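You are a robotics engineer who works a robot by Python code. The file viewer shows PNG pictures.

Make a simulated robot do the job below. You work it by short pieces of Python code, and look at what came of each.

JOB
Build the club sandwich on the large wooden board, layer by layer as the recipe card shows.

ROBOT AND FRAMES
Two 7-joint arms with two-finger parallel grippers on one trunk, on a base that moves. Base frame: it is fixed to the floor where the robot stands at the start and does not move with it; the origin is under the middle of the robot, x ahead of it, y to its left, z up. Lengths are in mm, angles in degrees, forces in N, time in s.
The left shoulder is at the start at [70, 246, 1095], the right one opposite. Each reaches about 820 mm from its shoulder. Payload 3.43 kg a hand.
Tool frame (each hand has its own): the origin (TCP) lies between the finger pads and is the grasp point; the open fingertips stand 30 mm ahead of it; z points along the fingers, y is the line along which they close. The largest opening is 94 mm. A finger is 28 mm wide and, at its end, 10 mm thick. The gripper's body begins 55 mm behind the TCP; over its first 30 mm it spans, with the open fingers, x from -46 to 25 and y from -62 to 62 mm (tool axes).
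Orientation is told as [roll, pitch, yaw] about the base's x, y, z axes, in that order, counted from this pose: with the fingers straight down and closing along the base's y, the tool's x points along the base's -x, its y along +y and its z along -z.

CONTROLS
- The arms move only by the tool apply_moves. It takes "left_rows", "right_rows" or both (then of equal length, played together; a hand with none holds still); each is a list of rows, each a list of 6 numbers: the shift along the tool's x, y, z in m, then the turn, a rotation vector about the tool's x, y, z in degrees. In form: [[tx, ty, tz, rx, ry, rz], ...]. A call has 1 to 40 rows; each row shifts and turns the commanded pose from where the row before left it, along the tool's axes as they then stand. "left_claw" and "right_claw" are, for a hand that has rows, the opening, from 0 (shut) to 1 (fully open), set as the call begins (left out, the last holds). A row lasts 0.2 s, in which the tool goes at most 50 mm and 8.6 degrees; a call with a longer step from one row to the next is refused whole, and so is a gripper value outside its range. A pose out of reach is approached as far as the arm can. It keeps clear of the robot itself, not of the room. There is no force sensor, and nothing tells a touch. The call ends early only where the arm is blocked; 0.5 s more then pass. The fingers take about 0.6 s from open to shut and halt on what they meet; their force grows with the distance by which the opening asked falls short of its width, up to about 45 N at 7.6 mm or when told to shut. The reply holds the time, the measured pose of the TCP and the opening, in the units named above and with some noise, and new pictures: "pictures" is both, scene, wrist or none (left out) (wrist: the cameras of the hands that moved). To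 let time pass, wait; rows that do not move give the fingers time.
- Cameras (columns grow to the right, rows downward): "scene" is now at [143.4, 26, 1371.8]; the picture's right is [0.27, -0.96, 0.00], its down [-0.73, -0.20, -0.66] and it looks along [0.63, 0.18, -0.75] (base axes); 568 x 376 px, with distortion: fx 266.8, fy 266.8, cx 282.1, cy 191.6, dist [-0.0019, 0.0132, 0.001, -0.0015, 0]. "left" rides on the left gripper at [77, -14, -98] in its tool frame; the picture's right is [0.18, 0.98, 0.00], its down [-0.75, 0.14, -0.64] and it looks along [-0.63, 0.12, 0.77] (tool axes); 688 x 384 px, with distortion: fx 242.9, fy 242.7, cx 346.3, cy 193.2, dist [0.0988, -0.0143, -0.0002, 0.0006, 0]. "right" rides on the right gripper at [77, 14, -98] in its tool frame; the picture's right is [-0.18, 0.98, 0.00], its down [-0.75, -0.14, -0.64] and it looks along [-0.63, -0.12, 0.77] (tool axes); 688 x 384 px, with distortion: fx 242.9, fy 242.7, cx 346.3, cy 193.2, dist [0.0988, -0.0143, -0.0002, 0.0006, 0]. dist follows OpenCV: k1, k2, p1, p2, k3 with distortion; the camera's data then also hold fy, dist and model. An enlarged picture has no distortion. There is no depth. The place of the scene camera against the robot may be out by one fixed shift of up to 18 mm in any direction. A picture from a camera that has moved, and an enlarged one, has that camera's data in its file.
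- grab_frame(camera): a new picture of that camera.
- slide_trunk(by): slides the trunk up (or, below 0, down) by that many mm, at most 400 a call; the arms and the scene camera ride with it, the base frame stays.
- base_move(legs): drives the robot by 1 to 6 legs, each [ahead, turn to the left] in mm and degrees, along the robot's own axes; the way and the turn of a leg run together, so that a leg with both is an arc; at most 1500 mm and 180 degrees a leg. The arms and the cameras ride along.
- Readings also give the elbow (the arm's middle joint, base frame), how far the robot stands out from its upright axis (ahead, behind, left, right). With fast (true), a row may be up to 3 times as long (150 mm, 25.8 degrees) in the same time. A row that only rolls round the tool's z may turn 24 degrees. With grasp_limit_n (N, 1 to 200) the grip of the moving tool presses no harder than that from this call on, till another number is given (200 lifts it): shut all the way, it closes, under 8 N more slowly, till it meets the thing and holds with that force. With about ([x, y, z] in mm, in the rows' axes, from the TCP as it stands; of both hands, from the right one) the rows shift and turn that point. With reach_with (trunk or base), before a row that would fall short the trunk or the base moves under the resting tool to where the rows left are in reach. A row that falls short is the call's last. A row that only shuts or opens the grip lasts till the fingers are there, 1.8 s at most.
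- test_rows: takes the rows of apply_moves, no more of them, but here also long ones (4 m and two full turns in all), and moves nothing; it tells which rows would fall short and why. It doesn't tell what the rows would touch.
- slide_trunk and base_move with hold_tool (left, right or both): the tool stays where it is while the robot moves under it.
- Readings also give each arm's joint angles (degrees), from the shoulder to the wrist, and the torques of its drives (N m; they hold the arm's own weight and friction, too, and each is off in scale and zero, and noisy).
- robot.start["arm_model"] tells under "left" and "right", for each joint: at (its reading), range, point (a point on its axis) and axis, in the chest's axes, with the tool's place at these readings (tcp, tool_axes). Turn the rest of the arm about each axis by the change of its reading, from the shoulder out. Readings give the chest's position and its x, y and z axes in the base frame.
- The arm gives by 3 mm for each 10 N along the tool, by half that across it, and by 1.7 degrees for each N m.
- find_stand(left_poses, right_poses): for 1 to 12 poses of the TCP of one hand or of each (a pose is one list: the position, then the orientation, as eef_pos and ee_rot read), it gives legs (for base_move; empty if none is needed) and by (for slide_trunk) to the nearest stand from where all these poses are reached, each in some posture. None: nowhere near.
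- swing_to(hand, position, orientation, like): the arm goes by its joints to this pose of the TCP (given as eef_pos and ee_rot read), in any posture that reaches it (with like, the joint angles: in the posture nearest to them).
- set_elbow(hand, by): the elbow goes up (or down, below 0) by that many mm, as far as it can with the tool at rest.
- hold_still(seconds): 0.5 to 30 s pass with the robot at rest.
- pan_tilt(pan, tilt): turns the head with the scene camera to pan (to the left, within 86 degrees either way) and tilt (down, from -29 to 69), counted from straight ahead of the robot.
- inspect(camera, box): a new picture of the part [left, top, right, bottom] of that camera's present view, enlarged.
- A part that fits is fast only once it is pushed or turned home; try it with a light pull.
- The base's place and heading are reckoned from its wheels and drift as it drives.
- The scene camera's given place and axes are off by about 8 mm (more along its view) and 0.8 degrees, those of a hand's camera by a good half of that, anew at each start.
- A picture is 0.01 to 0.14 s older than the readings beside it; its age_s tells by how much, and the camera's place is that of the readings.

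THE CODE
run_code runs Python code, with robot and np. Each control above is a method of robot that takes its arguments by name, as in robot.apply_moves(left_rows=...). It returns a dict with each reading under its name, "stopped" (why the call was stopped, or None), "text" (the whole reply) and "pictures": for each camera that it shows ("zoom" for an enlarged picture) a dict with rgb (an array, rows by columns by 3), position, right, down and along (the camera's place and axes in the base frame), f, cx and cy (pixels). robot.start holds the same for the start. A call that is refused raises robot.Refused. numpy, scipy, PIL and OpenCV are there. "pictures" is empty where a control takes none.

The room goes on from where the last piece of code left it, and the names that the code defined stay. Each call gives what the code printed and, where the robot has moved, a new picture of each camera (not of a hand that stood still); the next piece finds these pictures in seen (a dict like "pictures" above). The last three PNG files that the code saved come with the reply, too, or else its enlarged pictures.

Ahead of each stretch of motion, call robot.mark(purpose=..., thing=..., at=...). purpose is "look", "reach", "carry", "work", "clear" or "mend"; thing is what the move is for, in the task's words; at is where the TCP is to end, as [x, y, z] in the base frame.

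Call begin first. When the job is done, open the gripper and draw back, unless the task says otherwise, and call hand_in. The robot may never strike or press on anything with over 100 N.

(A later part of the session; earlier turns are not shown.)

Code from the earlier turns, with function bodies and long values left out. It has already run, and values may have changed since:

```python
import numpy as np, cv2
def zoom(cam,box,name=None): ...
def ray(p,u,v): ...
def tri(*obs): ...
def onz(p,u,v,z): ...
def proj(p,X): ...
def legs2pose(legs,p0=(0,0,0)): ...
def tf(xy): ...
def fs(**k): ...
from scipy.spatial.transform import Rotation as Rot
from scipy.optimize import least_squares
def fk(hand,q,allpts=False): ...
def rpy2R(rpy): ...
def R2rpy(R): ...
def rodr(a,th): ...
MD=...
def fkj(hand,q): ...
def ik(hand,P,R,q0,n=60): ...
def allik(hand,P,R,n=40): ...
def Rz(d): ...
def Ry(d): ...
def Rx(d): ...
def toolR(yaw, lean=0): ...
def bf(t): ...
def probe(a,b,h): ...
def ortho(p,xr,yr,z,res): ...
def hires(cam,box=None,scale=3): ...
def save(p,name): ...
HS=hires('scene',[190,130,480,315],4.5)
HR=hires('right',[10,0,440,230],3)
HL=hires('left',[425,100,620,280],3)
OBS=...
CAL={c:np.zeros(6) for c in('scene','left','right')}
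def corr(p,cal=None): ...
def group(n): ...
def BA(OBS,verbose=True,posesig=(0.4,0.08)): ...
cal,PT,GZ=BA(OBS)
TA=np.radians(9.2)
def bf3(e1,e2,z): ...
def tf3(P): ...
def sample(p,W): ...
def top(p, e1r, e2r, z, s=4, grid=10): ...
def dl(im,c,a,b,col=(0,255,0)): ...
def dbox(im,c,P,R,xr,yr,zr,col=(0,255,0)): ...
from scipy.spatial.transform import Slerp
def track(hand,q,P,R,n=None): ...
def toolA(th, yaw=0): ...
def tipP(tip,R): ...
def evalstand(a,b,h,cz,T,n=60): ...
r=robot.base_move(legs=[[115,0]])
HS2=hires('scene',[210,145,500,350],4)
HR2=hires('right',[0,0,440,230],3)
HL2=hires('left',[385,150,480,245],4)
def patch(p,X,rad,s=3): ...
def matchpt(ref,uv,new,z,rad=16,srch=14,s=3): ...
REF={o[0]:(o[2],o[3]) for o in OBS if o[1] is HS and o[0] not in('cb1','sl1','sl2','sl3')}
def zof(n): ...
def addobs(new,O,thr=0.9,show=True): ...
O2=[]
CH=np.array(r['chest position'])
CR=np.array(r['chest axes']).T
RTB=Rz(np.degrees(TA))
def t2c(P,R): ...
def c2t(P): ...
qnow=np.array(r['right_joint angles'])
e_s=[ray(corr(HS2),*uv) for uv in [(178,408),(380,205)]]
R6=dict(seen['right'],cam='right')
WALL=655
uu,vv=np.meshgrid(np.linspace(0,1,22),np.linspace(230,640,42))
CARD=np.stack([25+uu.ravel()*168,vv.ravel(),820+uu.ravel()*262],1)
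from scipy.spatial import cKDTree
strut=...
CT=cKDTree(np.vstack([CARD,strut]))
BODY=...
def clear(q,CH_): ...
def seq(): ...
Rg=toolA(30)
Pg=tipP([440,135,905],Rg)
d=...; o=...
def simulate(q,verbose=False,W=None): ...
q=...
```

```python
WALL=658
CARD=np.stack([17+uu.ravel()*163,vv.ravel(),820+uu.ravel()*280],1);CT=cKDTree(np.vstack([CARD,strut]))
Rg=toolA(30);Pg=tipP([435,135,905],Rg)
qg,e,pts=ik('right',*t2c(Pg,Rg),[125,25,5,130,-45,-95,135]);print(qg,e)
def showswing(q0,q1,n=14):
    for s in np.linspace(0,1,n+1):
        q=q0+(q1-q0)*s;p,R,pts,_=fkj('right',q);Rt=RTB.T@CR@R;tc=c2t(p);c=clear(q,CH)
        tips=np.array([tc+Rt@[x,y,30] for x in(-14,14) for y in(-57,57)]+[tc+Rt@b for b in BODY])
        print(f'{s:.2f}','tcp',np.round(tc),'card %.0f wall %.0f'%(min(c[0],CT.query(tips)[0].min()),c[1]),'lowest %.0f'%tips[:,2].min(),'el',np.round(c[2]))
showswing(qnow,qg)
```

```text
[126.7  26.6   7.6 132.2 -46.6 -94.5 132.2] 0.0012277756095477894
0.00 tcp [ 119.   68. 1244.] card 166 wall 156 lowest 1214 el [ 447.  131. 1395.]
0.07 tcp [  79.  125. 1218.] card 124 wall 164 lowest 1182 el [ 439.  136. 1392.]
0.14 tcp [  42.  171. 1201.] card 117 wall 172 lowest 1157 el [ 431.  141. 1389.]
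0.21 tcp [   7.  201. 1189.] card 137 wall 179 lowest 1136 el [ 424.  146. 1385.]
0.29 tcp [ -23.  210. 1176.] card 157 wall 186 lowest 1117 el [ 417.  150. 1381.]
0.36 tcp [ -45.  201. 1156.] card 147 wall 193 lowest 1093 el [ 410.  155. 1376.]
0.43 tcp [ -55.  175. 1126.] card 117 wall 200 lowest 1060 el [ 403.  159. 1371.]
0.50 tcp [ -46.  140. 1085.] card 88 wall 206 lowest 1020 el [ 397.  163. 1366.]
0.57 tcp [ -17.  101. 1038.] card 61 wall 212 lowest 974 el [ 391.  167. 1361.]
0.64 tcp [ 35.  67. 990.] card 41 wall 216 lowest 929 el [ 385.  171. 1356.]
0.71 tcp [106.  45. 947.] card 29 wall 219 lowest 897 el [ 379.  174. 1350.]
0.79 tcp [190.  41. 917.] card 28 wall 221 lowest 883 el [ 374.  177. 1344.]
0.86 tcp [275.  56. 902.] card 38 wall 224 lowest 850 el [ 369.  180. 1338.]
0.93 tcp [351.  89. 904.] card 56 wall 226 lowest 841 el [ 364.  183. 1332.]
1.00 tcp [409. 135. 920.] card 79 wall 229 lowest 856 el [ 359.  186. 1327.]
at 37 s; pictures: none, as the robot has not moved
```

```python
Rg=toolA(22);Pg=tipP([435,112,940],Rg)
qg,e,pts=ik('right',*t2c(Pg,Rg),[125,25,5,130,-45,-95,135]);print(qg,e)
showswing(qnow,qg)
```

```text
[127.6  19.4   9.7 134.8 -35.8 -99.4 135.7] 0.04676889277388283
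0.00 tcp [ 119.   68. 1244.] card 166 wall 156 lowest 1214 el [ 447.  131. 1395.]
0.07 tcp [  77.  120. 1216.] card 127 wall 166 lowest 1181 el [ 437.  135. 1394.]
0.14 tcp [  38.  160. 1198.] card 122 wall 176 lowest 1154 el [ 427.  139. 1392.]
0.21 tcp [   2.  184. 1184.] card 141 wall 185 lowest 1131 el [ 418.  143. 1389.]
0.29 tcp [ -29.  188. 1169.] card 164 wall 195 lowest 1109 el [ 408.  147. 1386.]
0.36 tcp [ -52.  173. 1147.] card 153 wall 204 lowest 1083 el [ 399.  150. 1383.]
0.43 tcp [ -60.  143. 1116.] card 130 wall 213 lowest 1051 el [ 390.  154. 1379.]
0.50 tcp [ -49.  103. 1077.] card 104 wall 218 lowest 1013 el [ 381.  157. 1375.]
0.57 tcp [ -15.   62. 1033.] card 82 wall 222 lowest 969 el [ 372.  160. 1370.]
0.64 tcp [ 41.  28. 989.] card 65 wall 226 lowest 930 el [ 364.  162. 1365.]
0.71 tcp [115.   8. 953.] card 55 wall 230 lowest 908 el [ 356.  165. 1360.]
0.79 tcp [199.   6. 930.] card 52 wall 234 lowest 891 el [ 348.  167. 1355.]
0.86 tcp [283.  24. 923.] card 57 wall 238 lowest 866 el [ 340.  169. 1350.]
0.93 tcp [355.  62. 931.] card 70 wall 242 lowest 866 el [ 333.  171. 1344.]
1.00 tcp [407. 112. 951.] card 82 wall 245 lowest 887 el [ 325.  173. 1339.]
at 37 s; pictures: none, as the robot has not moved
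```

```python
ST={}
def upd(r):
    global CH,CR
    ST['r']=r;ST['q']=np.array(r['right_joint angles']);ST['P']=tf3(np.array(r['right_eef_pos']));ST['R']=RTB.T@rpy2R(r['right_ee_rot']);ST['w']=r['right_grip_width']
    CH=np.array(r['chest position'])
    tip=ST['P']+30*ST['R'][:,2]
    s=f"t {r['t']} stopped {r['stopped']} tip {np.round(tip,1)} w {ST['w']} q {np.round(ST['q']).astype(int)} el {np.round(tf3(np.array(r['right_elbow'])))}"
    if 'cP' in ST: s+=f" err {np.round(ST['P']-ST['cP'],1)} {np.round(np.degrees(Rot.from_matrix(ST['R']@ST['cR'].T).as_rotvec()),2).tolist()}"
    print(s)
    for l in r['text'].split('\n'):
        if any(k in l for k in('short','block','stopped','touch','slip','warn')): print('  !!',l)
def mark(purpose,thing,tip,R):
    robot.mark(purpose=purpose,thing=thing,at=[round(float(v),1) for v in bf3(*tipP(tip,R))])
def swing(tip,R,like):
    P=tipP(tip,R)
    r=robot.swing_to(hand='right',position=[float(v) for v in bf3(*P)],orientation=[float(v) for v in R2rpy(RTB@R)],like=[float(v) for v in like])
    ST['cP'],ST['cR']=P,R;upd(r);return r
print(R2rpy(RTB@Rg))
mark('reach','bread',[435,112,940],Rg)
r=swing([435,112,940],Rg,qg);print(r['text'])
```

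```text
[-68.    0.   99.2]
t 42.5 stopped None tip [434.9 111.7 939.6] w 94.1 q [128  14   8 134 -35 -93 130] el [ 302.  160. 1345.] err [-0.1 -0.2 -0.4] [-0.1, 0.0, -0.3]
t: 42.5
left_eef_pos: [75.7, -291.3, 1267.3]
left_ee_rot: [0.0, -0.2, -16.6]
left_grip_width: 94.0
left_joint angles: [158.3, 33.0, 27.9, 80.2, -1.1, -113.1, -97.6]
left_joint torques: [14.39, -6.92, 6.5, -6.11, -0.14, -0.03, -0.16]
left_elbow: [248.8, -575.6, 1419.5]
right_eef_pos: [769.0, -22.5, 950.8]
right_ee_rot: [-68.0, 0.1, 98.9]
right_grip_width: 94.1
right_joint angles: [128.4, 13.6, 7.7, 134.5, -34.7, -93.0, 130.5]
right_joint torques: [8.24, -2.12, 1.55, 0.83, 0.18, -0.37, 0.06]
right_elbow: [657.6, 8.3, 1345.4]
trunk travel left (down, up): [-775.0, 65.0]
robot x, y, heading: [656.0, -429.6, 135.4]
stands out: [598.0, 272.0, 468.0, 416.0]
chest position: [657.2, -430.7, 1194.6]
chest axes: [[-0.7092, 0.705, -0.0001], [-0.705, -0.7092, 0.0], [-0.0001, 0.0001, 1.0]]
head pan, tilt: [-27.9, 48.0]
at 42 s; pictures: scene, right
```

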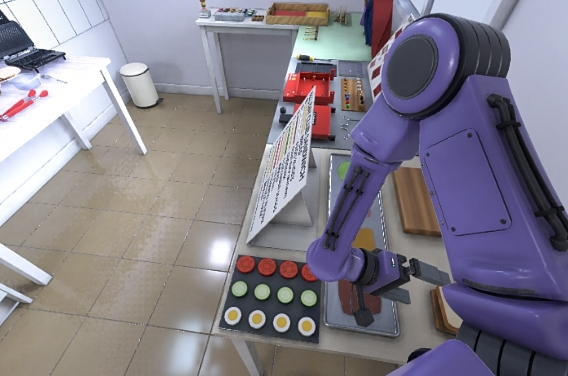

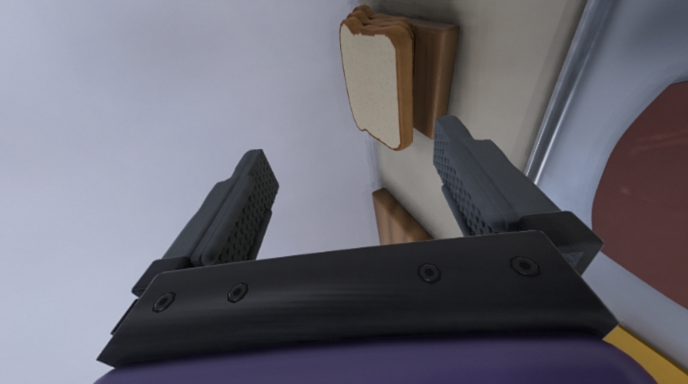

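```python
HR3=hires('right',[325,0,688,384],3);save(HR3,'a.png')
HB3=hires('right',[330,0,475,160],6);save(np.rot90(HB3['rgb'],-1).copy(),'b.png')
HS3=hires('scene',[295,225,480,345],6);save(HS3,'c.png')
POSE3=(ST['P'].copy(),ST['R'].copy(),ST['w'])
print(HB3['rgb'].shape)
```

```text
(931, 1072, 3)
at 42 s; pictures: a.png, b.png, c.png
```

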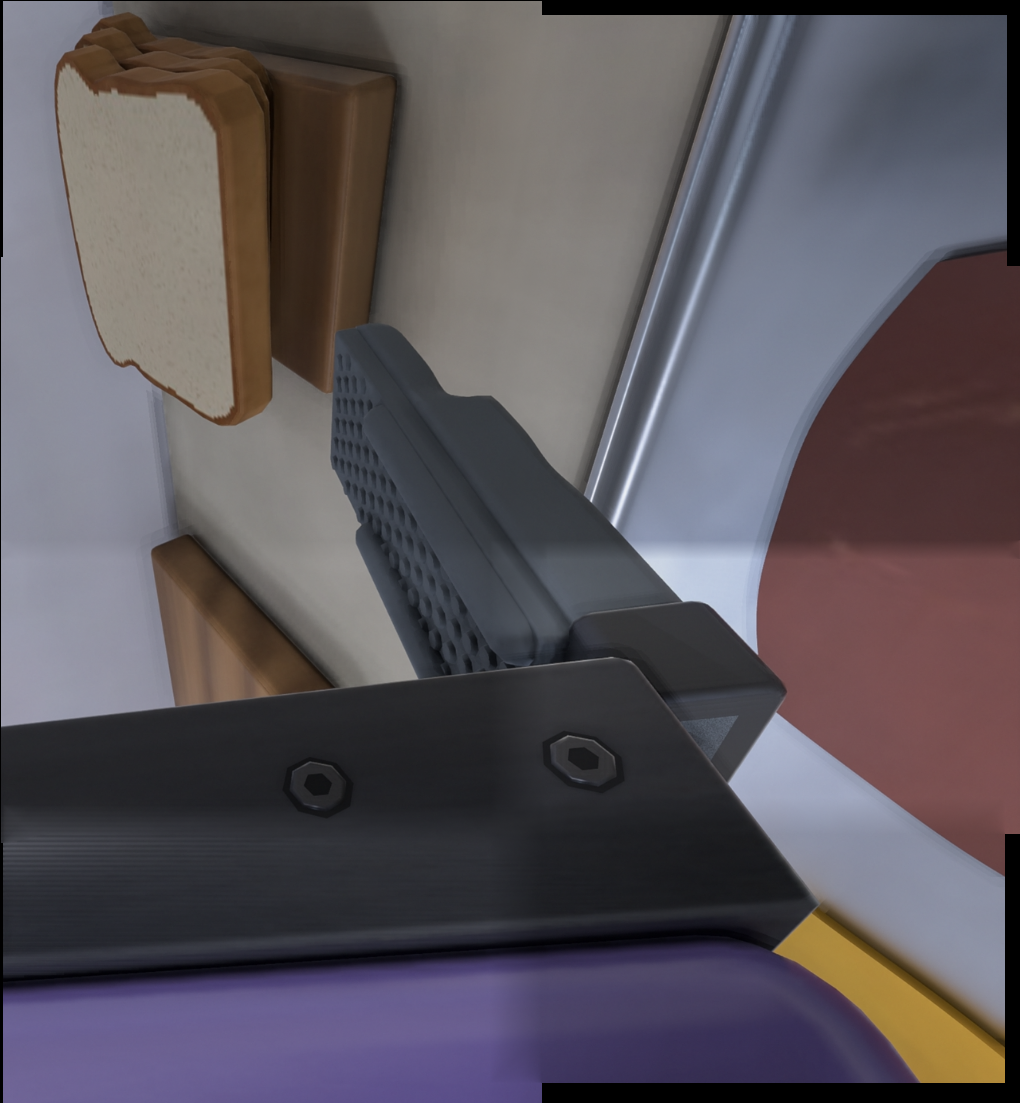

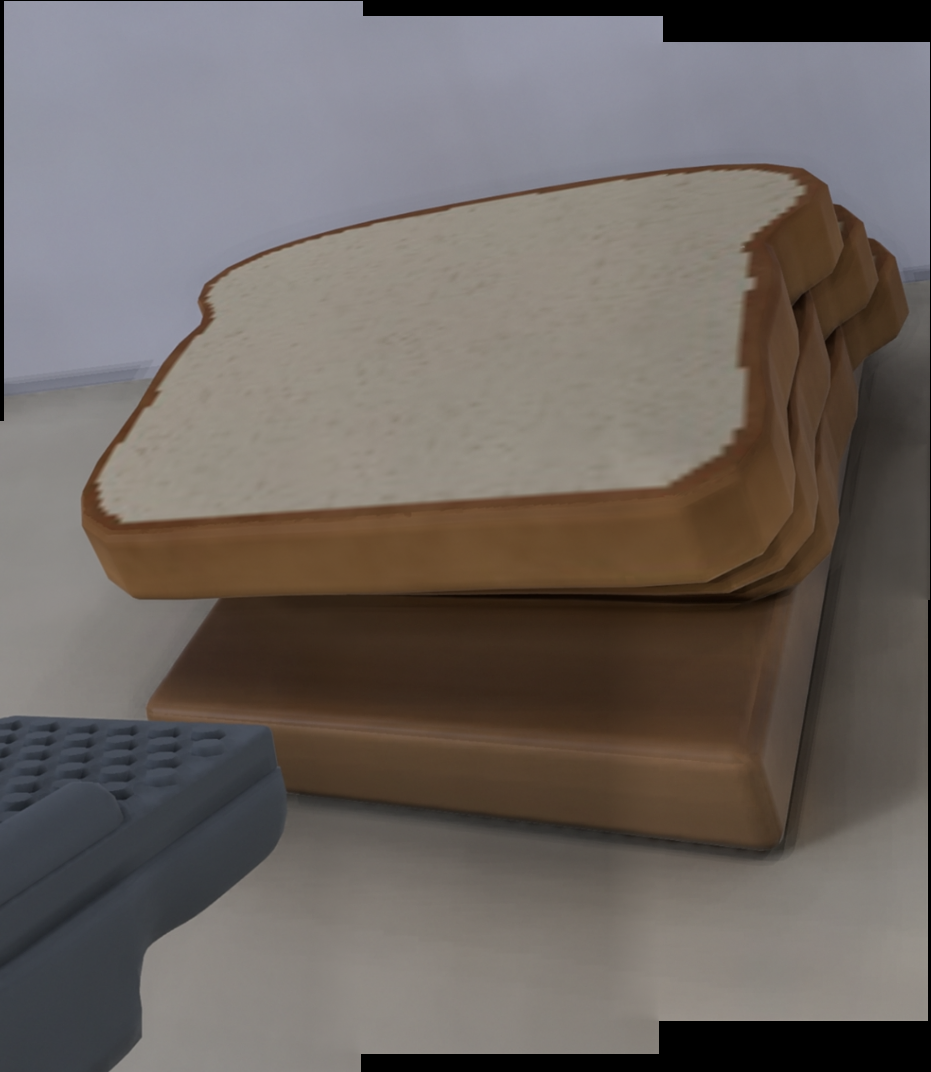

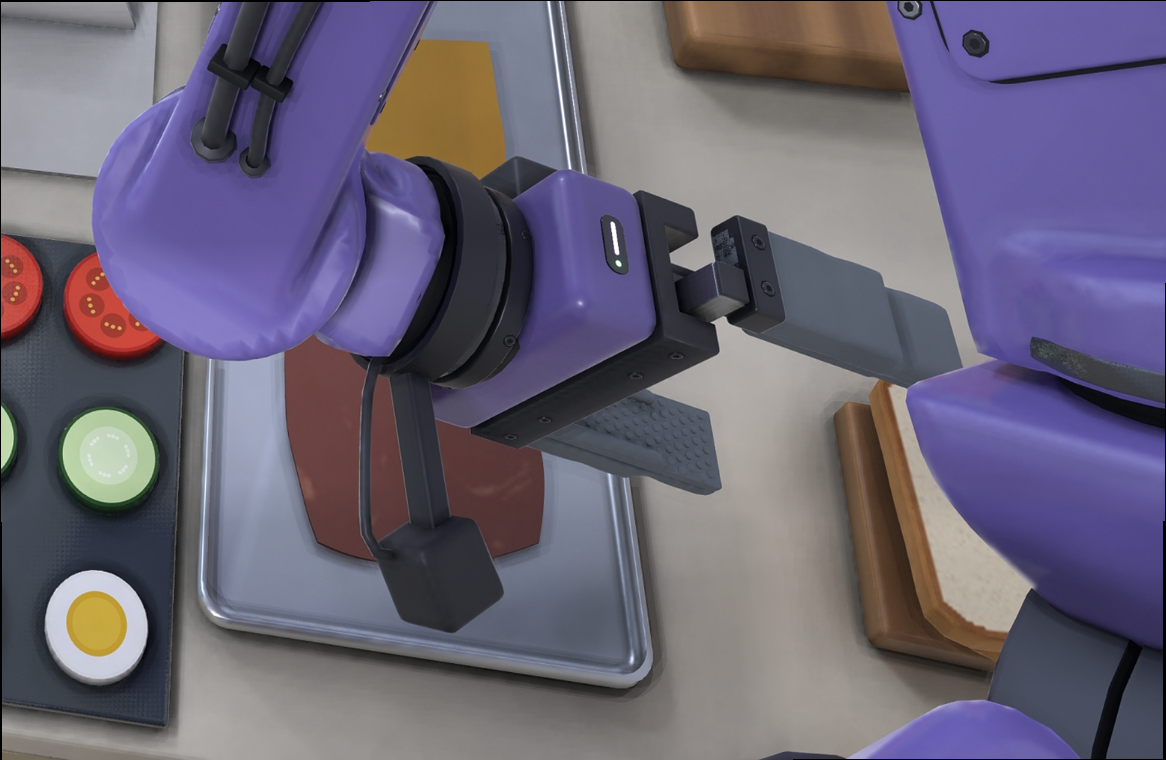

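```python
FA=hires('right',[230,135,300,205],6);FB=hires('right',[420,105,490,180],6)
def crop(p,u,v,h=60,s=4,step=20):
    im=p['rgb'];M=np.array([[s,0,-s*(u-h)],[0,s,-s*(v-h)]],float)
    o=cv2.warpAffine(im,M,(2*h*s,2*h*s),flags=cv2.INTER_CUBIC)
    for g in range(int(np.ceil((u-h)/step))*step,u+h,step): cv2.putText(o,str(g),((g-u+h)*s-10,10),0,0.35,(255,255,0),1);cv2.line(o,((g-u+h)*s,12),((g-u+h)*s,20),(255,255,0),1)
    for g in range(int(np.ceil((v-h)/step))*step,v+h,step): cv2.putText(o,str(g),(0,(g-v+h)*s+3),0,0.35,(255,255,0),1);cv2.line(o,(24,(g-v+h)*s),(32,(g-v+h)*s),(255,255,0),1)
    return o
def gam(im,g=0.6): return (255*(im/255.)**g).astype('u1')
save(gam(FA['rgb']),'a.png');save(gam(FB['rgb']),'b.png')
```

```text
at 42 s; pictures: a.png, b.png
```

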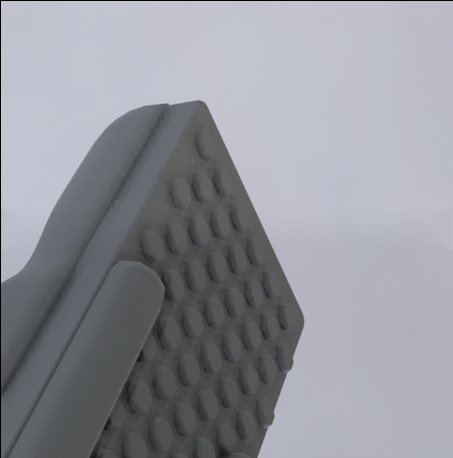

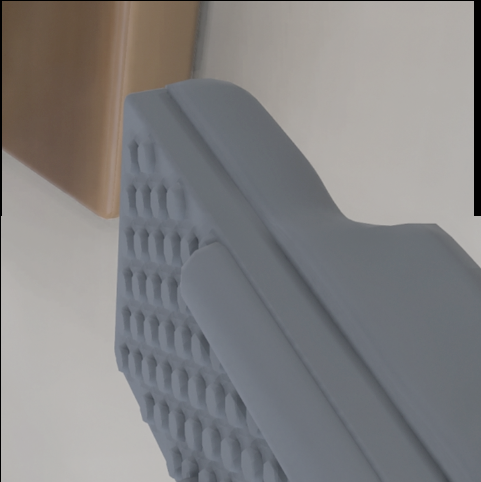

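```python
for p in (HS,HR,HL): p['stand']=1
for p in (FA,FB,HB3,HS3): pass
OBS_all=list(OBS)+list(O2)
addobs(HS3,OBS_all);addobs(HR3,OBS_all,0.85)
def unrot(p,x,y): return (y,p['rgb'].shape[0]-1-x)   # from the turned picture back
# bread crumb corners and small board corners
EX=[('br_a',HS,(1018,692)),('br_b',HS,(985,541))]
ims=[top(p,(470,620),(50,180),873,4) for p in (HS,HS2,HB3,HR)]
save(np.vstack([np.hstack(ims[:2]),np.hstack(ims[2:])]),'a.png')
TOOLOBS=[] # picture, pose(P,R in base), width, (sx,sy), u, v
Pb,Rb=bf3(*POSE3[0]),RTB@POSE3[1]
for p,sx,sy,u,v in [(FA,1,-1,204,99),(FA,-1,-1,305,322),(FB,1,1,125,95),(FB,-1,1,114,352),(HS3,-1,1,709,412),(HS3,1,1,721,487)]:
    TOOLOBS.append((p,Pb,Rb,94,sx,sy,u,v))
    print(proj(corr(p),Pb+Rb@[13*sx,48.3*sy,30]),u,v)
save(np.hstack([crop(HS3,715,450),crop(HS3,930,330)]),'b.png')
```

```text
egg3:0.99(-1.0,-0.0) cuc3:0.99(-0.8,-0.2) sh_beef2:0.97(-1.4,0.8) sh_beef3:0.98(-1.4,0.4)

[[198.5  95.5]] 204 99
[[296.3 304.1]] 305 322
[[117.3  85.9]] 125 95
[[108.9 331.7]] 114 352
[[719.1 414.2]] 709 412
[[732.3 487.1]] 721 487
at 42 s; pictures: a.png, b.png
```

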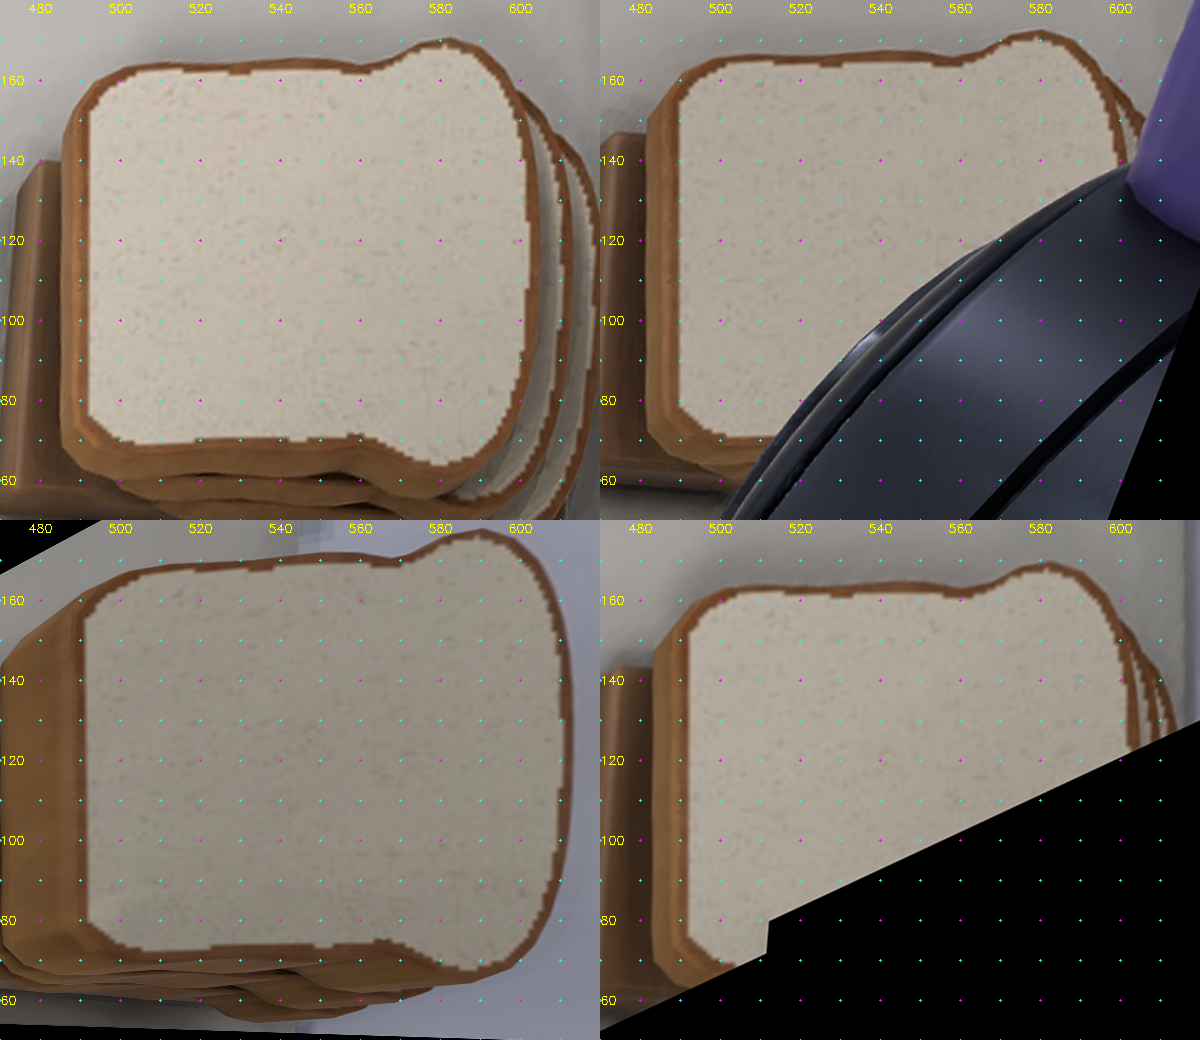

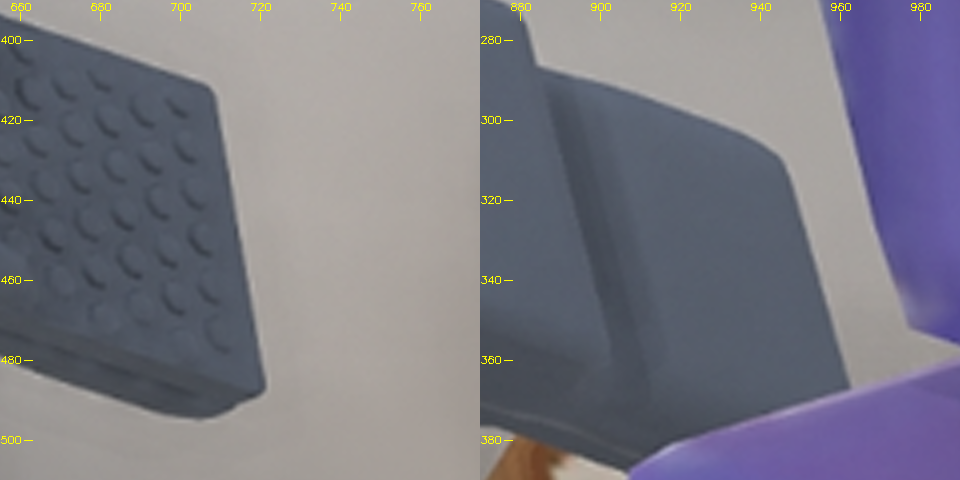

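```python
def group(n):
    for g in('egg','cuc','tom','sh_','sl','br_'):
        if n.startswith(g): return g
    return None
for n,e in dict(br_A=(495,73),br_B=(495,158),br_C=(560,71),br_D=(561,161.5),br_E=(585,167),br_F=(583,66)).items():
    uv=proj(corr(HS),bf3(*e,873))[0];OBS_all.append((n,HS,*uv))
    for nm,p in (('HS2',HS2),('HB3',HB3),('HR',HR)):
        u,sc,d=matchpt(HS,uv,p,873,rad=5,srch=13,s=4)
        print(n,nm,round(sc,2),d if d is None else RTB.T@d)
        if sc>0.88: OBS_all.append((n,p,*u))
def BA(OBS,TOOLOBS,posesig=(0.3,0.06)):
    names=sorted({o[0] for o in OBS if sum(x[0]==o[0] for x in OBS)>1});cams=['scene','left','right']
    pics=[];[pics.append(o[1]) for o in OBS if o[0] in names and not any(o[1] is p for p in pics)]
    groups=sorted({group(n) for n in names if group(n)})
    z0=lambda n:873 if n.startswith('br_') else 830
    X0=np.array([onz(corr([o for o in OBS if o[0]==n][0][1]),*[o for o in OBS if o[0]==n][0][2:],z0(n)) for n in names])
    per=[np.array([(names.index(o[0]),o[2],o[3]) for o in OBS if o[1] is p and o[0] in names]) for p in pics]
    sig={'scene':np.array([11,11,13,.6,.6,.6]),'left':np.array([3,3,4,.35,.35,.35]),'right':np.array([3,3,4,.35,.35,.35])}
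    nP=len(pics);ng=len(groups)
    def unpack(x): return {c:x[6*i:6*i+6] for i,c in enumerate(cams)},x[18:21],x[21:24],x[24:24+6*nP].reshape(-1,6),x[24+6*nP:24+6*nP+ng],x[24+6*nP+ng:].reshape(-1,3)
    ps=np.array([posesig[0]]*3+[posesig[1]]*3);gi=[(i,groups.index(group(n))) for i,n in enumerate(names) if group(n)];gi=np.array(gi)
    C0=np.array([657,-430,0.])
    def f(x):
        cal,od,fg,dp,gz,X=unpack(x);e=[]
        X1=(X-C0)@Rz(od[2]).T+C0+[od[0],od[1],0]
        for k,p in enumerate(pics):
            q=corr(p,{p['cam']:cal[p['cam']]+dp[k]});a=per[k]
            e.append(((proj(q,(X1 if p.get('stand')==1 else X)[a[:,0].astype(int)])-a[:,1:])/(p['f']/800)).ravel())
        for p,Pb,Rb,w,sx,sy,u,v in TOOLOBS:
            e.append((proj(corr(p,cal),Pb+Rb@[(12.7+fg[0])*sx,(w/2+1.2+fg[1])*sy,30+fg[2]])[0]-[u,v])/2.5)
        for c in cams: e.append(cal[c]/sig[c])
        e+=[(dp/ps).ravel(),od/[3,3,.4],fg/[1,.7,.7],(X[gi[:,0],2]-gz[gi[:,1]])/0.4]
        return np.concatenate(e)
    x0=np.concatenate([np.concatenate([CAL[c] for c in cams]),np.zeros(6+6*nP),[z0(g) for g in groups],X0.ravel()])
    s=least_squares(f,x0,loss='soft_l1',f_scale=1.5,x_scale='jac',max_nfev=40)
    cal,od,fg,dp,gz,X=unpack(s.x);sd=np.sqrt(np.diag(np.linalg.pinv(s.jac.T@s.jac)));sdc,_,_,_,sdz,_=unpack(sd)
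    for c in cams: print(c,np.round(cal[c],2).tolist(),'+-',np.round(sdc[c],2).tolist())
    print('odo',od,'finger',fg,{g:round(float(z),1) for g,z in zip(groups,gz)},sdz,'rms %.2f max %.1f'%(np.sqrt(np.mean(s.fun**2)),np.abs(s.fun).max()))
    return cal,dict(zip(names,X)),dict(zip(groups,gz))
OBS_all.append(('sh_beef2',HR3,939,261))
cal,PT,GZ=BA(OBS_all,TOOLOBS);CAL.update(cal)
for n in PT:
    if n[:2] in('br','sl','cb'): print(n,tf3(PT[n]))
```

```text
br_A HS2 0.99 [-2.2  2.   0. ]
br_A HB3 0.98 [-0.   3.6  0. ]
br_A HR 1.0 [-0.  -0.4  0. ]
br_B HS2 0.98 [-2.7  2.3  0. ]
br_B HB3 0.93 [-0.7  3.3  0. ]
br_B HR 0.94 [-0.2 -0.3  0. ]
br_C HS2 0.89 [ 9.  11.6  0. ]
br_C HB3 1.0 [6.9 3.7 0. ]
br_C HR 0 None
br_D HS2 0.99 [-2.2  1.9  0. ]
br_D HB3 0.9 [7.5 6.6 0. ]
br_D HR 0.99 [ 0.5 -0.9  0. ]
br_E HS2 0.98 [-2.2  1.9  0. ]
br_E HB3 0.93 [8.2 7.1 0. ]
br_E HR 0.99 [ 0.4 -1.   0. ]
br_F HS2 0 None
br_F HB3 0.84 [  8.6 -14.3   0. ]
br_F HR 0 None
scene [-7.09, 3.44, -0.47, 0.09, -0.42, 0.43] +- [2.56, 2.09, 1.3, 0.19, 0.23, 0.13]
left [-3.06, 2.24, -1.3, -0.65, -0.19, -0.53] +- [2.32, 2.95, 3.07, 0.22, 0.18, 0.24]
right [-2.74, 0.54, 2.77, 0.24, -0.04, -0.09] +- [0.52, 0.52, 0.94, 0.12, 0.17, 0.1]
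odo [-0.1 -1.3 -0.2] finger [ 1.1  0.3 -0.5] {'br_': 874.2, 'cuc': 831.8, 'egg': 832.8, 'sh_': 824.3, 'sl': 823.3, 'tom': 833.5} [1.  2.5 2.6 2.7 2.7 2.5] rms 0.93 max 13.2
br_A [495.8  74.4 873.4]
br_B [494.6 159.2 873.6]
br_C [564.8  72.3 874.3]
br_D [561.  162.3 874.8]
br_E [584.8 168.  874.7]
cb1 [212.3 232.1 822.3]
sl1 [231.  197.4 823.3]
sl2 [232.2  13.7 823.3]
sl3 [  8.8  13.1 823.3]
at 42 s; pictures: none, as the robot has not moved
```

```python
OBS_all=[o for o in OBS_all if not(o[0]=='br_C' and o[1] is HS2)]
cal,PT,GZ=BA(OBS_all,TOOLOBS);CAL.update(cal)
def onplane(p,u,v,ax,val):
    o,d=ray(corr(p),u,v);o=tf3(o);d=RTB.T@d;return o+d*(val-o[ax])/d[ax]
zb=GZ['br_']
U=lambda x,y:unrot(HB3,x,y)
for nm,xy in dict(crumb=(400,504),topedge=(400,514),bevel=(400,522)).items(): print(nm,onplane(HB3,*U(*xy),2,zb))
e0=onplane(HB3,*U(400,514),2,zb)[0]
print('bottom edge',onplane(HB3,*U(400,592),0,e0),onplane(HB3,*U(400,592),0,e0-1.5))
for z in (818,820,822): print('small board foot',z,onplane(HB3,*U(772,848),2,z),onplane(HB3,*U(300,792),2,z),onplane(HS2,938,750,2,z),onplane(HS3,872,642,2,z))
for z in (830,832,834): print('small board top',z,onplane(HB3,*U(748,762),2,z),onplane(HB3,*U(149,712),2,z),onplane(HS2,915,590,2,z),onplane(HS3,842,405,2,z))
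for k,xy in enumerate([(708,581),(735,591),(760,598)]): print(k,onplane(HB3,*U(*xy),2,zb-14*(k+1)))
for k,xy in enumerate([(835,262),(872,300),(903,330)]): print('lobe',k,onplane(HB3,*U(*xy),2,zb-14*(k+1)+1.5))
print('rim',[onplane(HR3,*uv,2,z) for z in (828,832) for uv in [(740,20),(592,500)]],[onplane(HS3,*uv,2,z) for z in (828,832) for uv in [(650,640),(562,10)]])
print('board',[onplane(HR3,152,550,2,z) for z in(846,850)],[onplane(HS2,1098,367,2,z) for z in(846,850)])
```

```text
scene [-7.32, 2.16, -0.08, -0.04, -0.42, 0.42] +- [2.55, 2.08, 1.3, 0.19, 0.23, 0.13]
left [-2.87, 2.49, -0.86, -0.68, -0.21, -0.55] +- [2.3, 3.03, 3.04, 0.23, 0.18, 0.24]
right [-2.78, 0.63, 2.7, 0.27, -0.02, -0.07] +- [0.52, 0.51, 0.93, 0.12, 0.17, 0.1]
odo [ 0.  -1.5 -0.2] finger [ 1.1  0.3 -0.5] {'br_': 874.9, 'cuc': 832.4, 'egg': 833.4, 'sh_': 824.8, 'sl': 824.0, 'tom': 834.0} [0.9 2.5 2.6 2.7 2.7 2.5] rms 0.51 max 3.5
crumb [488.6 109.1 874.9]
topedge [486.  108.5 874.9]
bevel [484.  108.  874.9]
bottom edge [486.  112.1 863. ] [484.5 111.4 863.9]
small board foot 818 [493.9  78.6 818. ] [498.4 144.5 818. ] [491.9  77.6 818. ] [492.4  78.5 818. ]
small board foot 820 [491.6  78.1 820. ] [496.1 143.1 820. ] [491.  77. 820.] [491.4  77.8 820. ]
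small board foot 822 [489.3  77.6 822. ] [493.7 141.8 822. ] [490.   76.3 822. ] [490.5  77.2 822. ]
small board top 830 [495.7  78.8 830. ] [501.6 168.6 830. ] [493.8 164.5 830. ] [495.8 164.5 830. ]
small board top 832 [493.2  78.2 832. ] [499.  166.8 832. ] [492.8 163.5 832. ] [494.8 163.6 832. ]
small board top 834 [490.7  77.7 834. ] [496.4 165.  834. ] [491.8 162.6 834. ] [493.8 162.6 834. ]
0 [490.2  75.9 860.9]
1 [509.3  77.2 846.9]
2 [528.8  78.1 832.9]
lobe 0 [580.4  63.1 862.4]
lobe 1 [594.7  60.7 848.4]
lobe 2 [611.1  58.6 834.4]
rim [array([406.7,  65.3, 828. ]), array([405.9, 159. , 828. ]), array([404.1,  64.5, 832. ]), array([403.4, 155.7, 832. ])] [array([407.1,  64.6, 828. ]), array([406.8, 349.2, 828. ]), array([405.7,  63.4, 832. ]), array([405.4, 346.1, 832. ])]
board [array([649.9, 336.1, 846. ]), array([639.5, 326.9, 850. ])] [array([644.2, 334.6, 846. ]), array([641.3, 331.6, 850. ])]
at 42 s; pictures: none, as the robot has not moved
```

```python
def plan(way,smooth=0.3,start=None):
    # way: list of (tip, R, speed mm/s[, turn speed]); returns TCP poses every 0.2 s, corners rounded
    P0,Rr=start or (ST['cP'],ST['cR'])
    tips=[P0+30*Rr[:,2]];Rs=[Rr];T=[0]
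    for w in way:
        tip,R,v=np.array(w[0],float),w[1],w[2];om=w[3] if len(w)>3 else 38
        ang=np.degrees(Rot.from_matrix(R@Rs[-1].T).magnitude())
        d=max(np.linalg.norm(tip-tips[-1]),np.linalg.norm(tipP(tip,R)-tipP(tips[-1],Rs[-1])))
        T.append(T[-1]+max(d/v,ang/om,0.02));tips.append(tip);Rs.append(R)
    n=int(np.ceil((T[-1]+smooth)/0.2));k=(n*0.2-smooth)/T[-1];T=np.array(T)*k
    tips=np.array(tips);sl=Slerp(T,Rot.from_matrix(np.array(Rs)));out=[]
    for i in range(1,n+1):
        ts=np.clip(i*0.2-np.linspace(0,smooth,9),0,T[-1])
        tp=np.array([np.interp(ts,T,tips[:,j]).mean() for j in range(3)]);R=sl(ts).mean().as_matrix()
        out.append((tipP(tp,R),R))
    return out
def torows(poses):
    P,R=ST['cP'],ST['cR'];rows=[]
    for p,r_ in poses:
        rows.append([float(x) for x in np.concatenate([R.T@(p-P)/1000,np.degrees(Rot.from_matrix(R.T@r_).as_rotvec())])]);P,R=p,r_
    return rows
def check(poses,q=None,show=True):
    q=ST['q'] if q is None else q;w=[999,999,999,0,999]
    for P,R in poses:
        Q,e=track('right',q,*t2c(P,R));q=Q[-1];c=clear(q,CH)
        low=min((P+R@b)[2] for b in BODY)
        w=[min(w[0],c[0]),min(w[1],c[1]),min(w[2],np.minimum(q-MD['right']['lo'],MD['right']['hi']-q).min()),max(w[3],e),min(w[4],low)]
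    if show: print('sim: %d rows, card %.0f wall %.0f joint margin %.0f err %.1f lowest body %.0f'%(len(poses),*w),np.round(q).astype(int),'el',np.round(c[2]))
    return w,q
def go(way,width=None,force=None,smooth=0.3,dry=False,minclear=8,pre=0,post=0):
    poses=plan(way,smooth);w,q=check(poses)
    rows=[[0.]*6]*pre+torows(poses)+[[0.]*6]*post
    tr=robot.test_rows(right_rows=rows)['text']
    if dry or 'every row' not in tr or min(w[:2])<minclear: print('NOT MOVED:',tr);return None
    kw={}
    if width is not None: kw['right_claw']=float(width/94)
    if force is not None: kw['grasp_limit_n']=force
    r=robot.apply_moves(right_rows=rows,**kw);ST['cP'],ST['cR']=poses[-1]
    if r['stopped']: ST['cP'],ST['cR']=tf3(np.array(r['right_eef_pos'])),RTB.T@rpy2R(r['right_ee_rot'])
    upd(r);return r
def grip(width,force=None,n=1):
    kw={} if force is None else dict(grasp_limit_n=force)
    r=robot.apply_moves(right_rows=[[0.]*6]*n,right_claw=float(width/94),**kw);upd(r);return r
mark('reach','bread',[497,117,883],toolA(8))
r=go([([470,117,883],toolA(8),80,20)],width=56)
HB4=hires('right',[290,0,470,215],5);save(np.rot90(HB4['rgb'],-1).copy(),'a.png')
```

```text
sim: 7 rows, card 60 wall 260 joint margin 10 err 0.1 lowest body 845 [106   7   3 120 -33 -95 134] el [ 252.  180. 1243.]
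t 44.2 stopped None tip [468.7 116.2 884.1] w 56.0 q [105   8   4 120 -33 -96 134] el [ 251.  178. 1243.] err [-1.3 -0.7  1. ] [0.1, -0.2, -0.3]
at 44 s; pictures: scene, right, a.png
```

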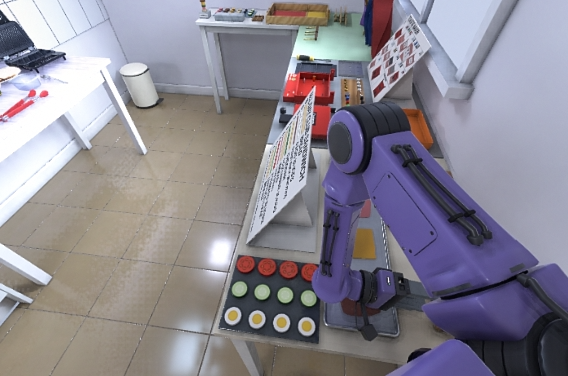

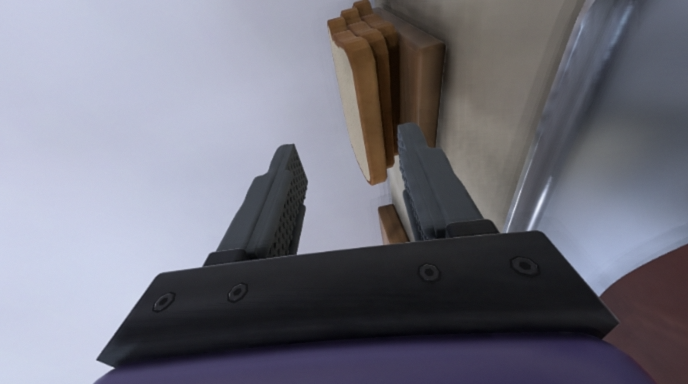

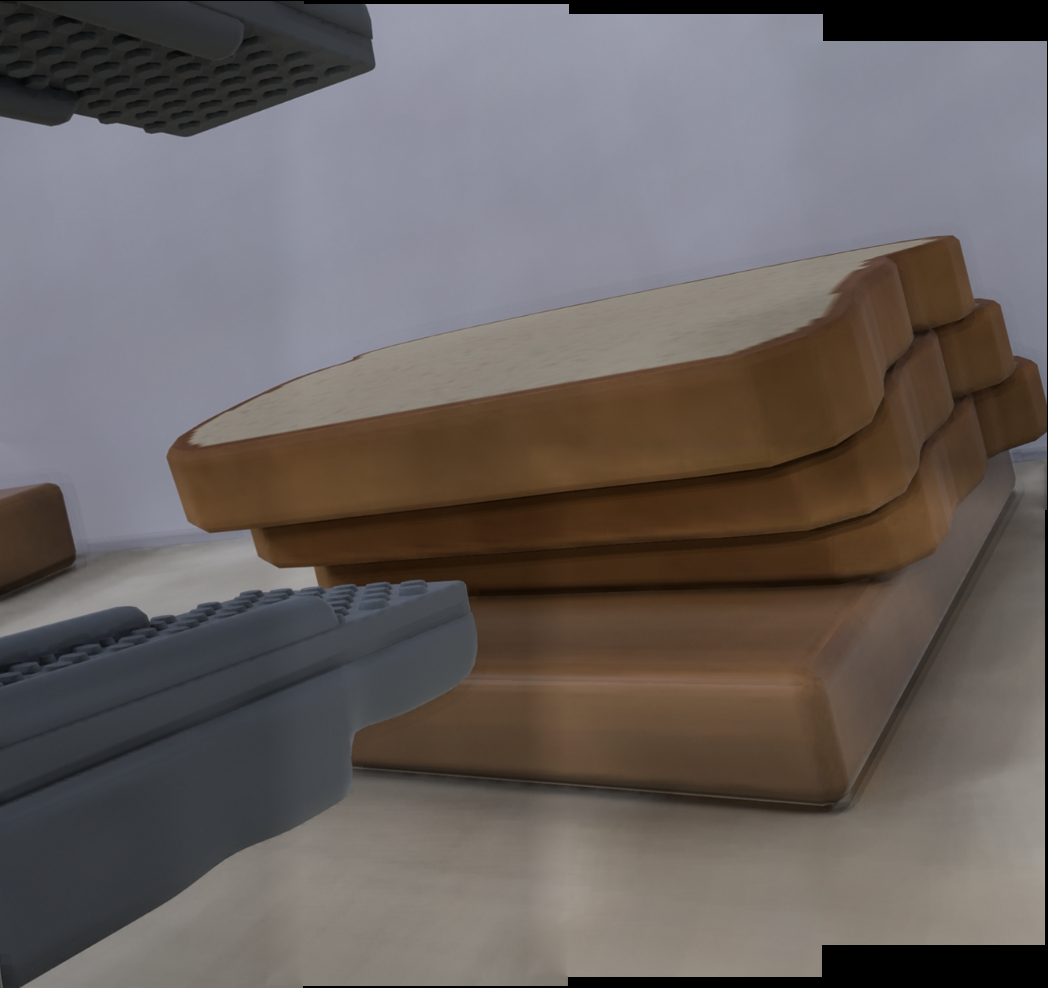

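```python
U4=lambda x,y:unrot(HB4,x,y)
def tri3(*obs):
    x,e=tri(*[(corr(p),u,v) for p,u,v in obs]);return tf3(x),e
for n,a,b in [('s1 near',(708,581),(770,467)),('s1 far',(135,598),(210,531)),('s1 top near',(677,497),(733,357)),('sb foot',(775,849),(838,806)),('sb top',(748,762),(815,680)),('s2 near',(735,591),(812,529)),('lobe1 top',(808,169),(948,236)),('lobe2 top',(843,205),(990,298)),('lobe3 top',(880,241),(1025,357))]:
    print(n,tri3((HB3,*U(*a)),(HB4,*U4(*b))))
for z in (845,847,849): print('s2',z,onplane(HB4,*U4(812,529),2,z),onplane(HB4,*U4(277,567),2,z))
for z in (831,833,835): print('s3',z,onplane(HB4,*U4(862,579),2,z),onplane(HB4,*U4(500,594),2,z))
for z in (859,861,863): print('s1',z,onplane(HB4,*U4(770,467),2,z),onplane(HB4,*U4(210,531),2,z))
print('big board',tri3((HB4,*U4(58,485)),(HR3,153,549)),tri3((HB4,*U4(75,558)),(HR3,189,535)))
```

```text
s1 near (array([493.1,  76.7, 859. ]), [0.2, 0.2])
s1 far (array([493.5, 157.4, 858. ]), [0.1, 0.1])
s1 top near (array([490.8,  77.1, 872.4]), [0.4, 0.4])
sb foot (array([491.1,  77.8, 820.3]), [0.1, 0.1])
sb top (array([488.6,  76.9, 835.8]), [0.3, 0.3])
s2 near (array([508. ,  77.1, 847.8]), [0.2, 0.2])
lobe1 top (array([590.8,  63.8, 875.4]), [0.5, 0.5])
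lobe2 top (array([605.5,  61.4, 862.3]), [0.7, 0.7])
lobe3 top (array([618.9,  58.8, 849.1]), [0.3, 0.3])
s2 845 [519.   79.6 845. ] [519.7 164.5 845. ]
s2 847 [511.   77.9 847. ] [511.8 159.  847. ]
s2 849 [503.1  76.3 849. ] [503.8 153.6 849. ]
s3 831 [543.   79.6 831. ] [544.6 136.3 831. ]
s3 833 [536.1  78.3 833. ] [537.7 133.1 833. ]
s3 835 [529.2  77.1 835. ] [530.8 129.9 835. ]
s1 859 [493.1  76.9 859. ] [488.7 153.6 859. ]
s1 861 [483.2  74.7 861. ] [479.1 146.4 861. ]
s1 863 [473.3  72.5 863. ] [469.5 139.1 863. ]
big board (array([644.5, 330.5, 847.4]), [0.2, 0.2]) (array([645.4, 331.8, 821.6]), [0.5, 0.5])
at 44 s; pictures: none, as the robot has not moved
```

```python
r=go([([478,117.5,880.5],toolA(8),40),([506,117.5,880.5],toolA(8),40)])
Hx=hires('right',[290,20,470,235],4);save(np.rot90(Hx['rgb'],-1).copy(),'a.png')
```

```text
sim: 7 rows, card 60 wall 229 joint margin 22 err 0.0 lowest body 843 [104  11   0 122 -40 -92 135] el [ 269.  189. 1238.]
t 46.0 stopped None tip [507.  118.2 879.2] w 56.0 q [105  11  -1 122 -40 -92 135] el [ 271.  190. 1238.] err [ 1.   0.9 -1.3] [0.2, -0.0, -0.4]
at 46 s; pictures: scene, right, a.png
```

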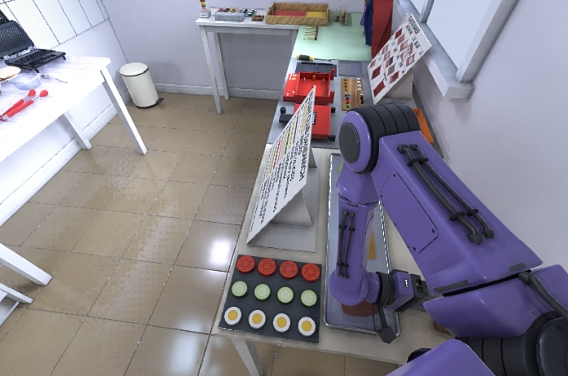

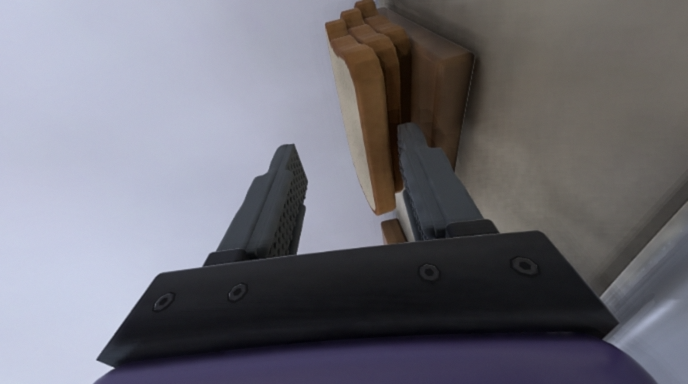

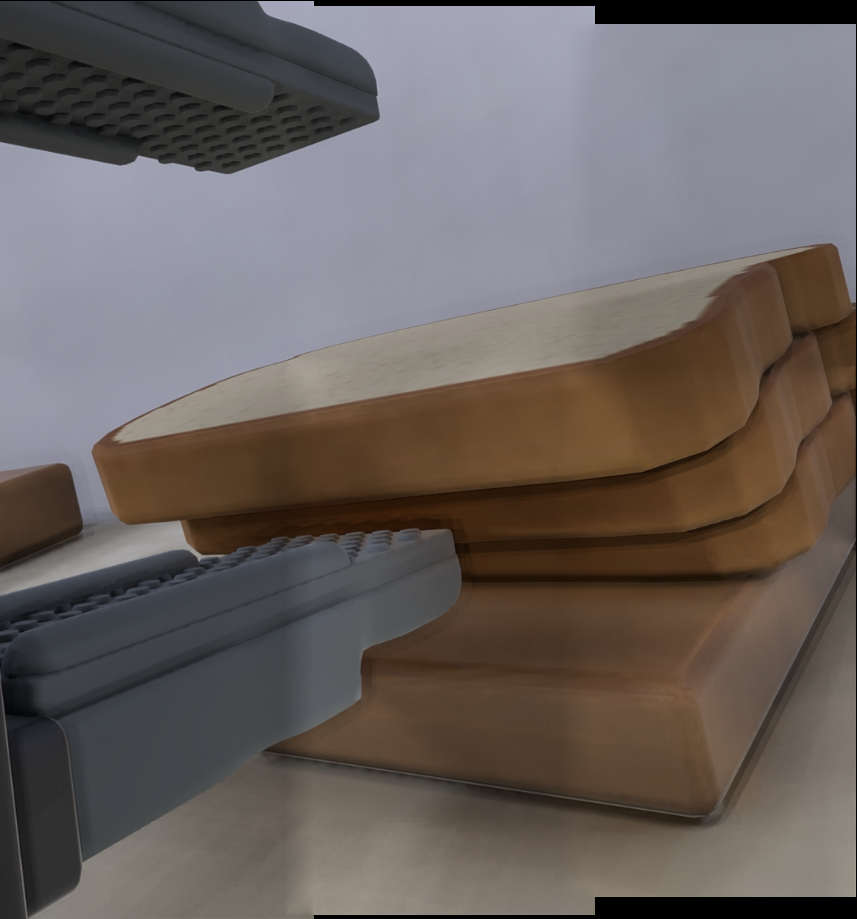

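```python
r=go([([505,117.5,884],toolA(8),15)],width=0,force=20,post=4)
mark('carry','bread',[497,440,900],toolA(8))
r=go([([503,119,905],toolA(8),50)])
Hx=hires('right',[290,0,470,235],4);save(np.rot90(Hx['rgb'],-1).copy(),'a.png')
```

```text
sim: 3 rows, card 74 wall 229 joint margin 21 err 0.0 lowest body 844 [106  11  -1 123 -40 -92 135] el [ 269.  188. 1242.]
t 50.1 stopped None tip [504.6 118.3 885.3] w 1.8 q [106  10  -1 123 -40 -92 134] el [ 268.  187. 1240.] err [-0.4  0.8  1.3] [0.2, 0.0, -0.0]
sim: 4 rows, card 75 wall 231 joint margin 18 err 0.0 lowest body 849 [110  10  -1 126 -39 -93 134] el [ 270.  184. 1265.]
t 51.4 stopped None tip [502.8 118.6 903.6] w 1.8 q [110  11  -1 126 -39 -93 134] el [ 272.  187. 1260.] err [-0.2 -0.4 -1.4] [0.2, 0.0, -0.0]
at 51 s; pictures: scene, right, a.png
```

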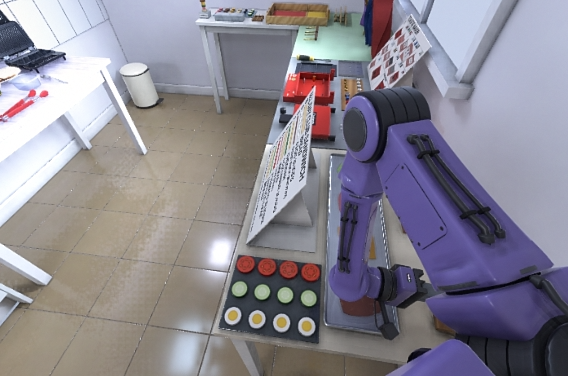

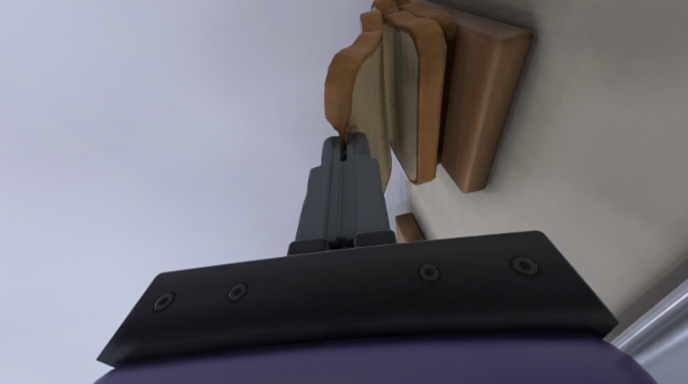

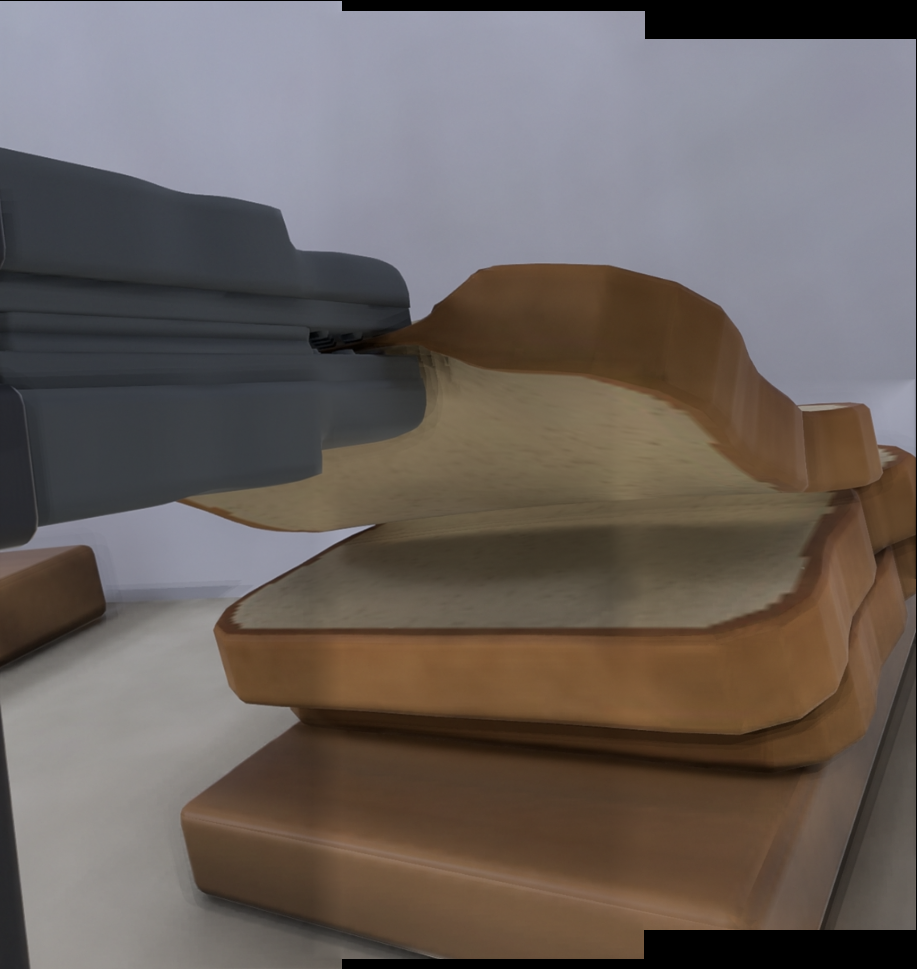

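```python
r=grip(6.5,n=2)
Hx=hires('right',[290,0,470,235],4);save(np.rot90(Hx['rgb'],-1).copy(),'a.png')
```

```text
t 52.2 stopped None tip [503.1 118.6 903.7] w 9.4 q [110  11  -1 126 -39 -93 134] el [ 272.  187. 1260.] err [ 0.1 -0.5 -1.3] [0.2, 0.0, -0.0]
at 52 s; pictures: scene, right, a.png
```

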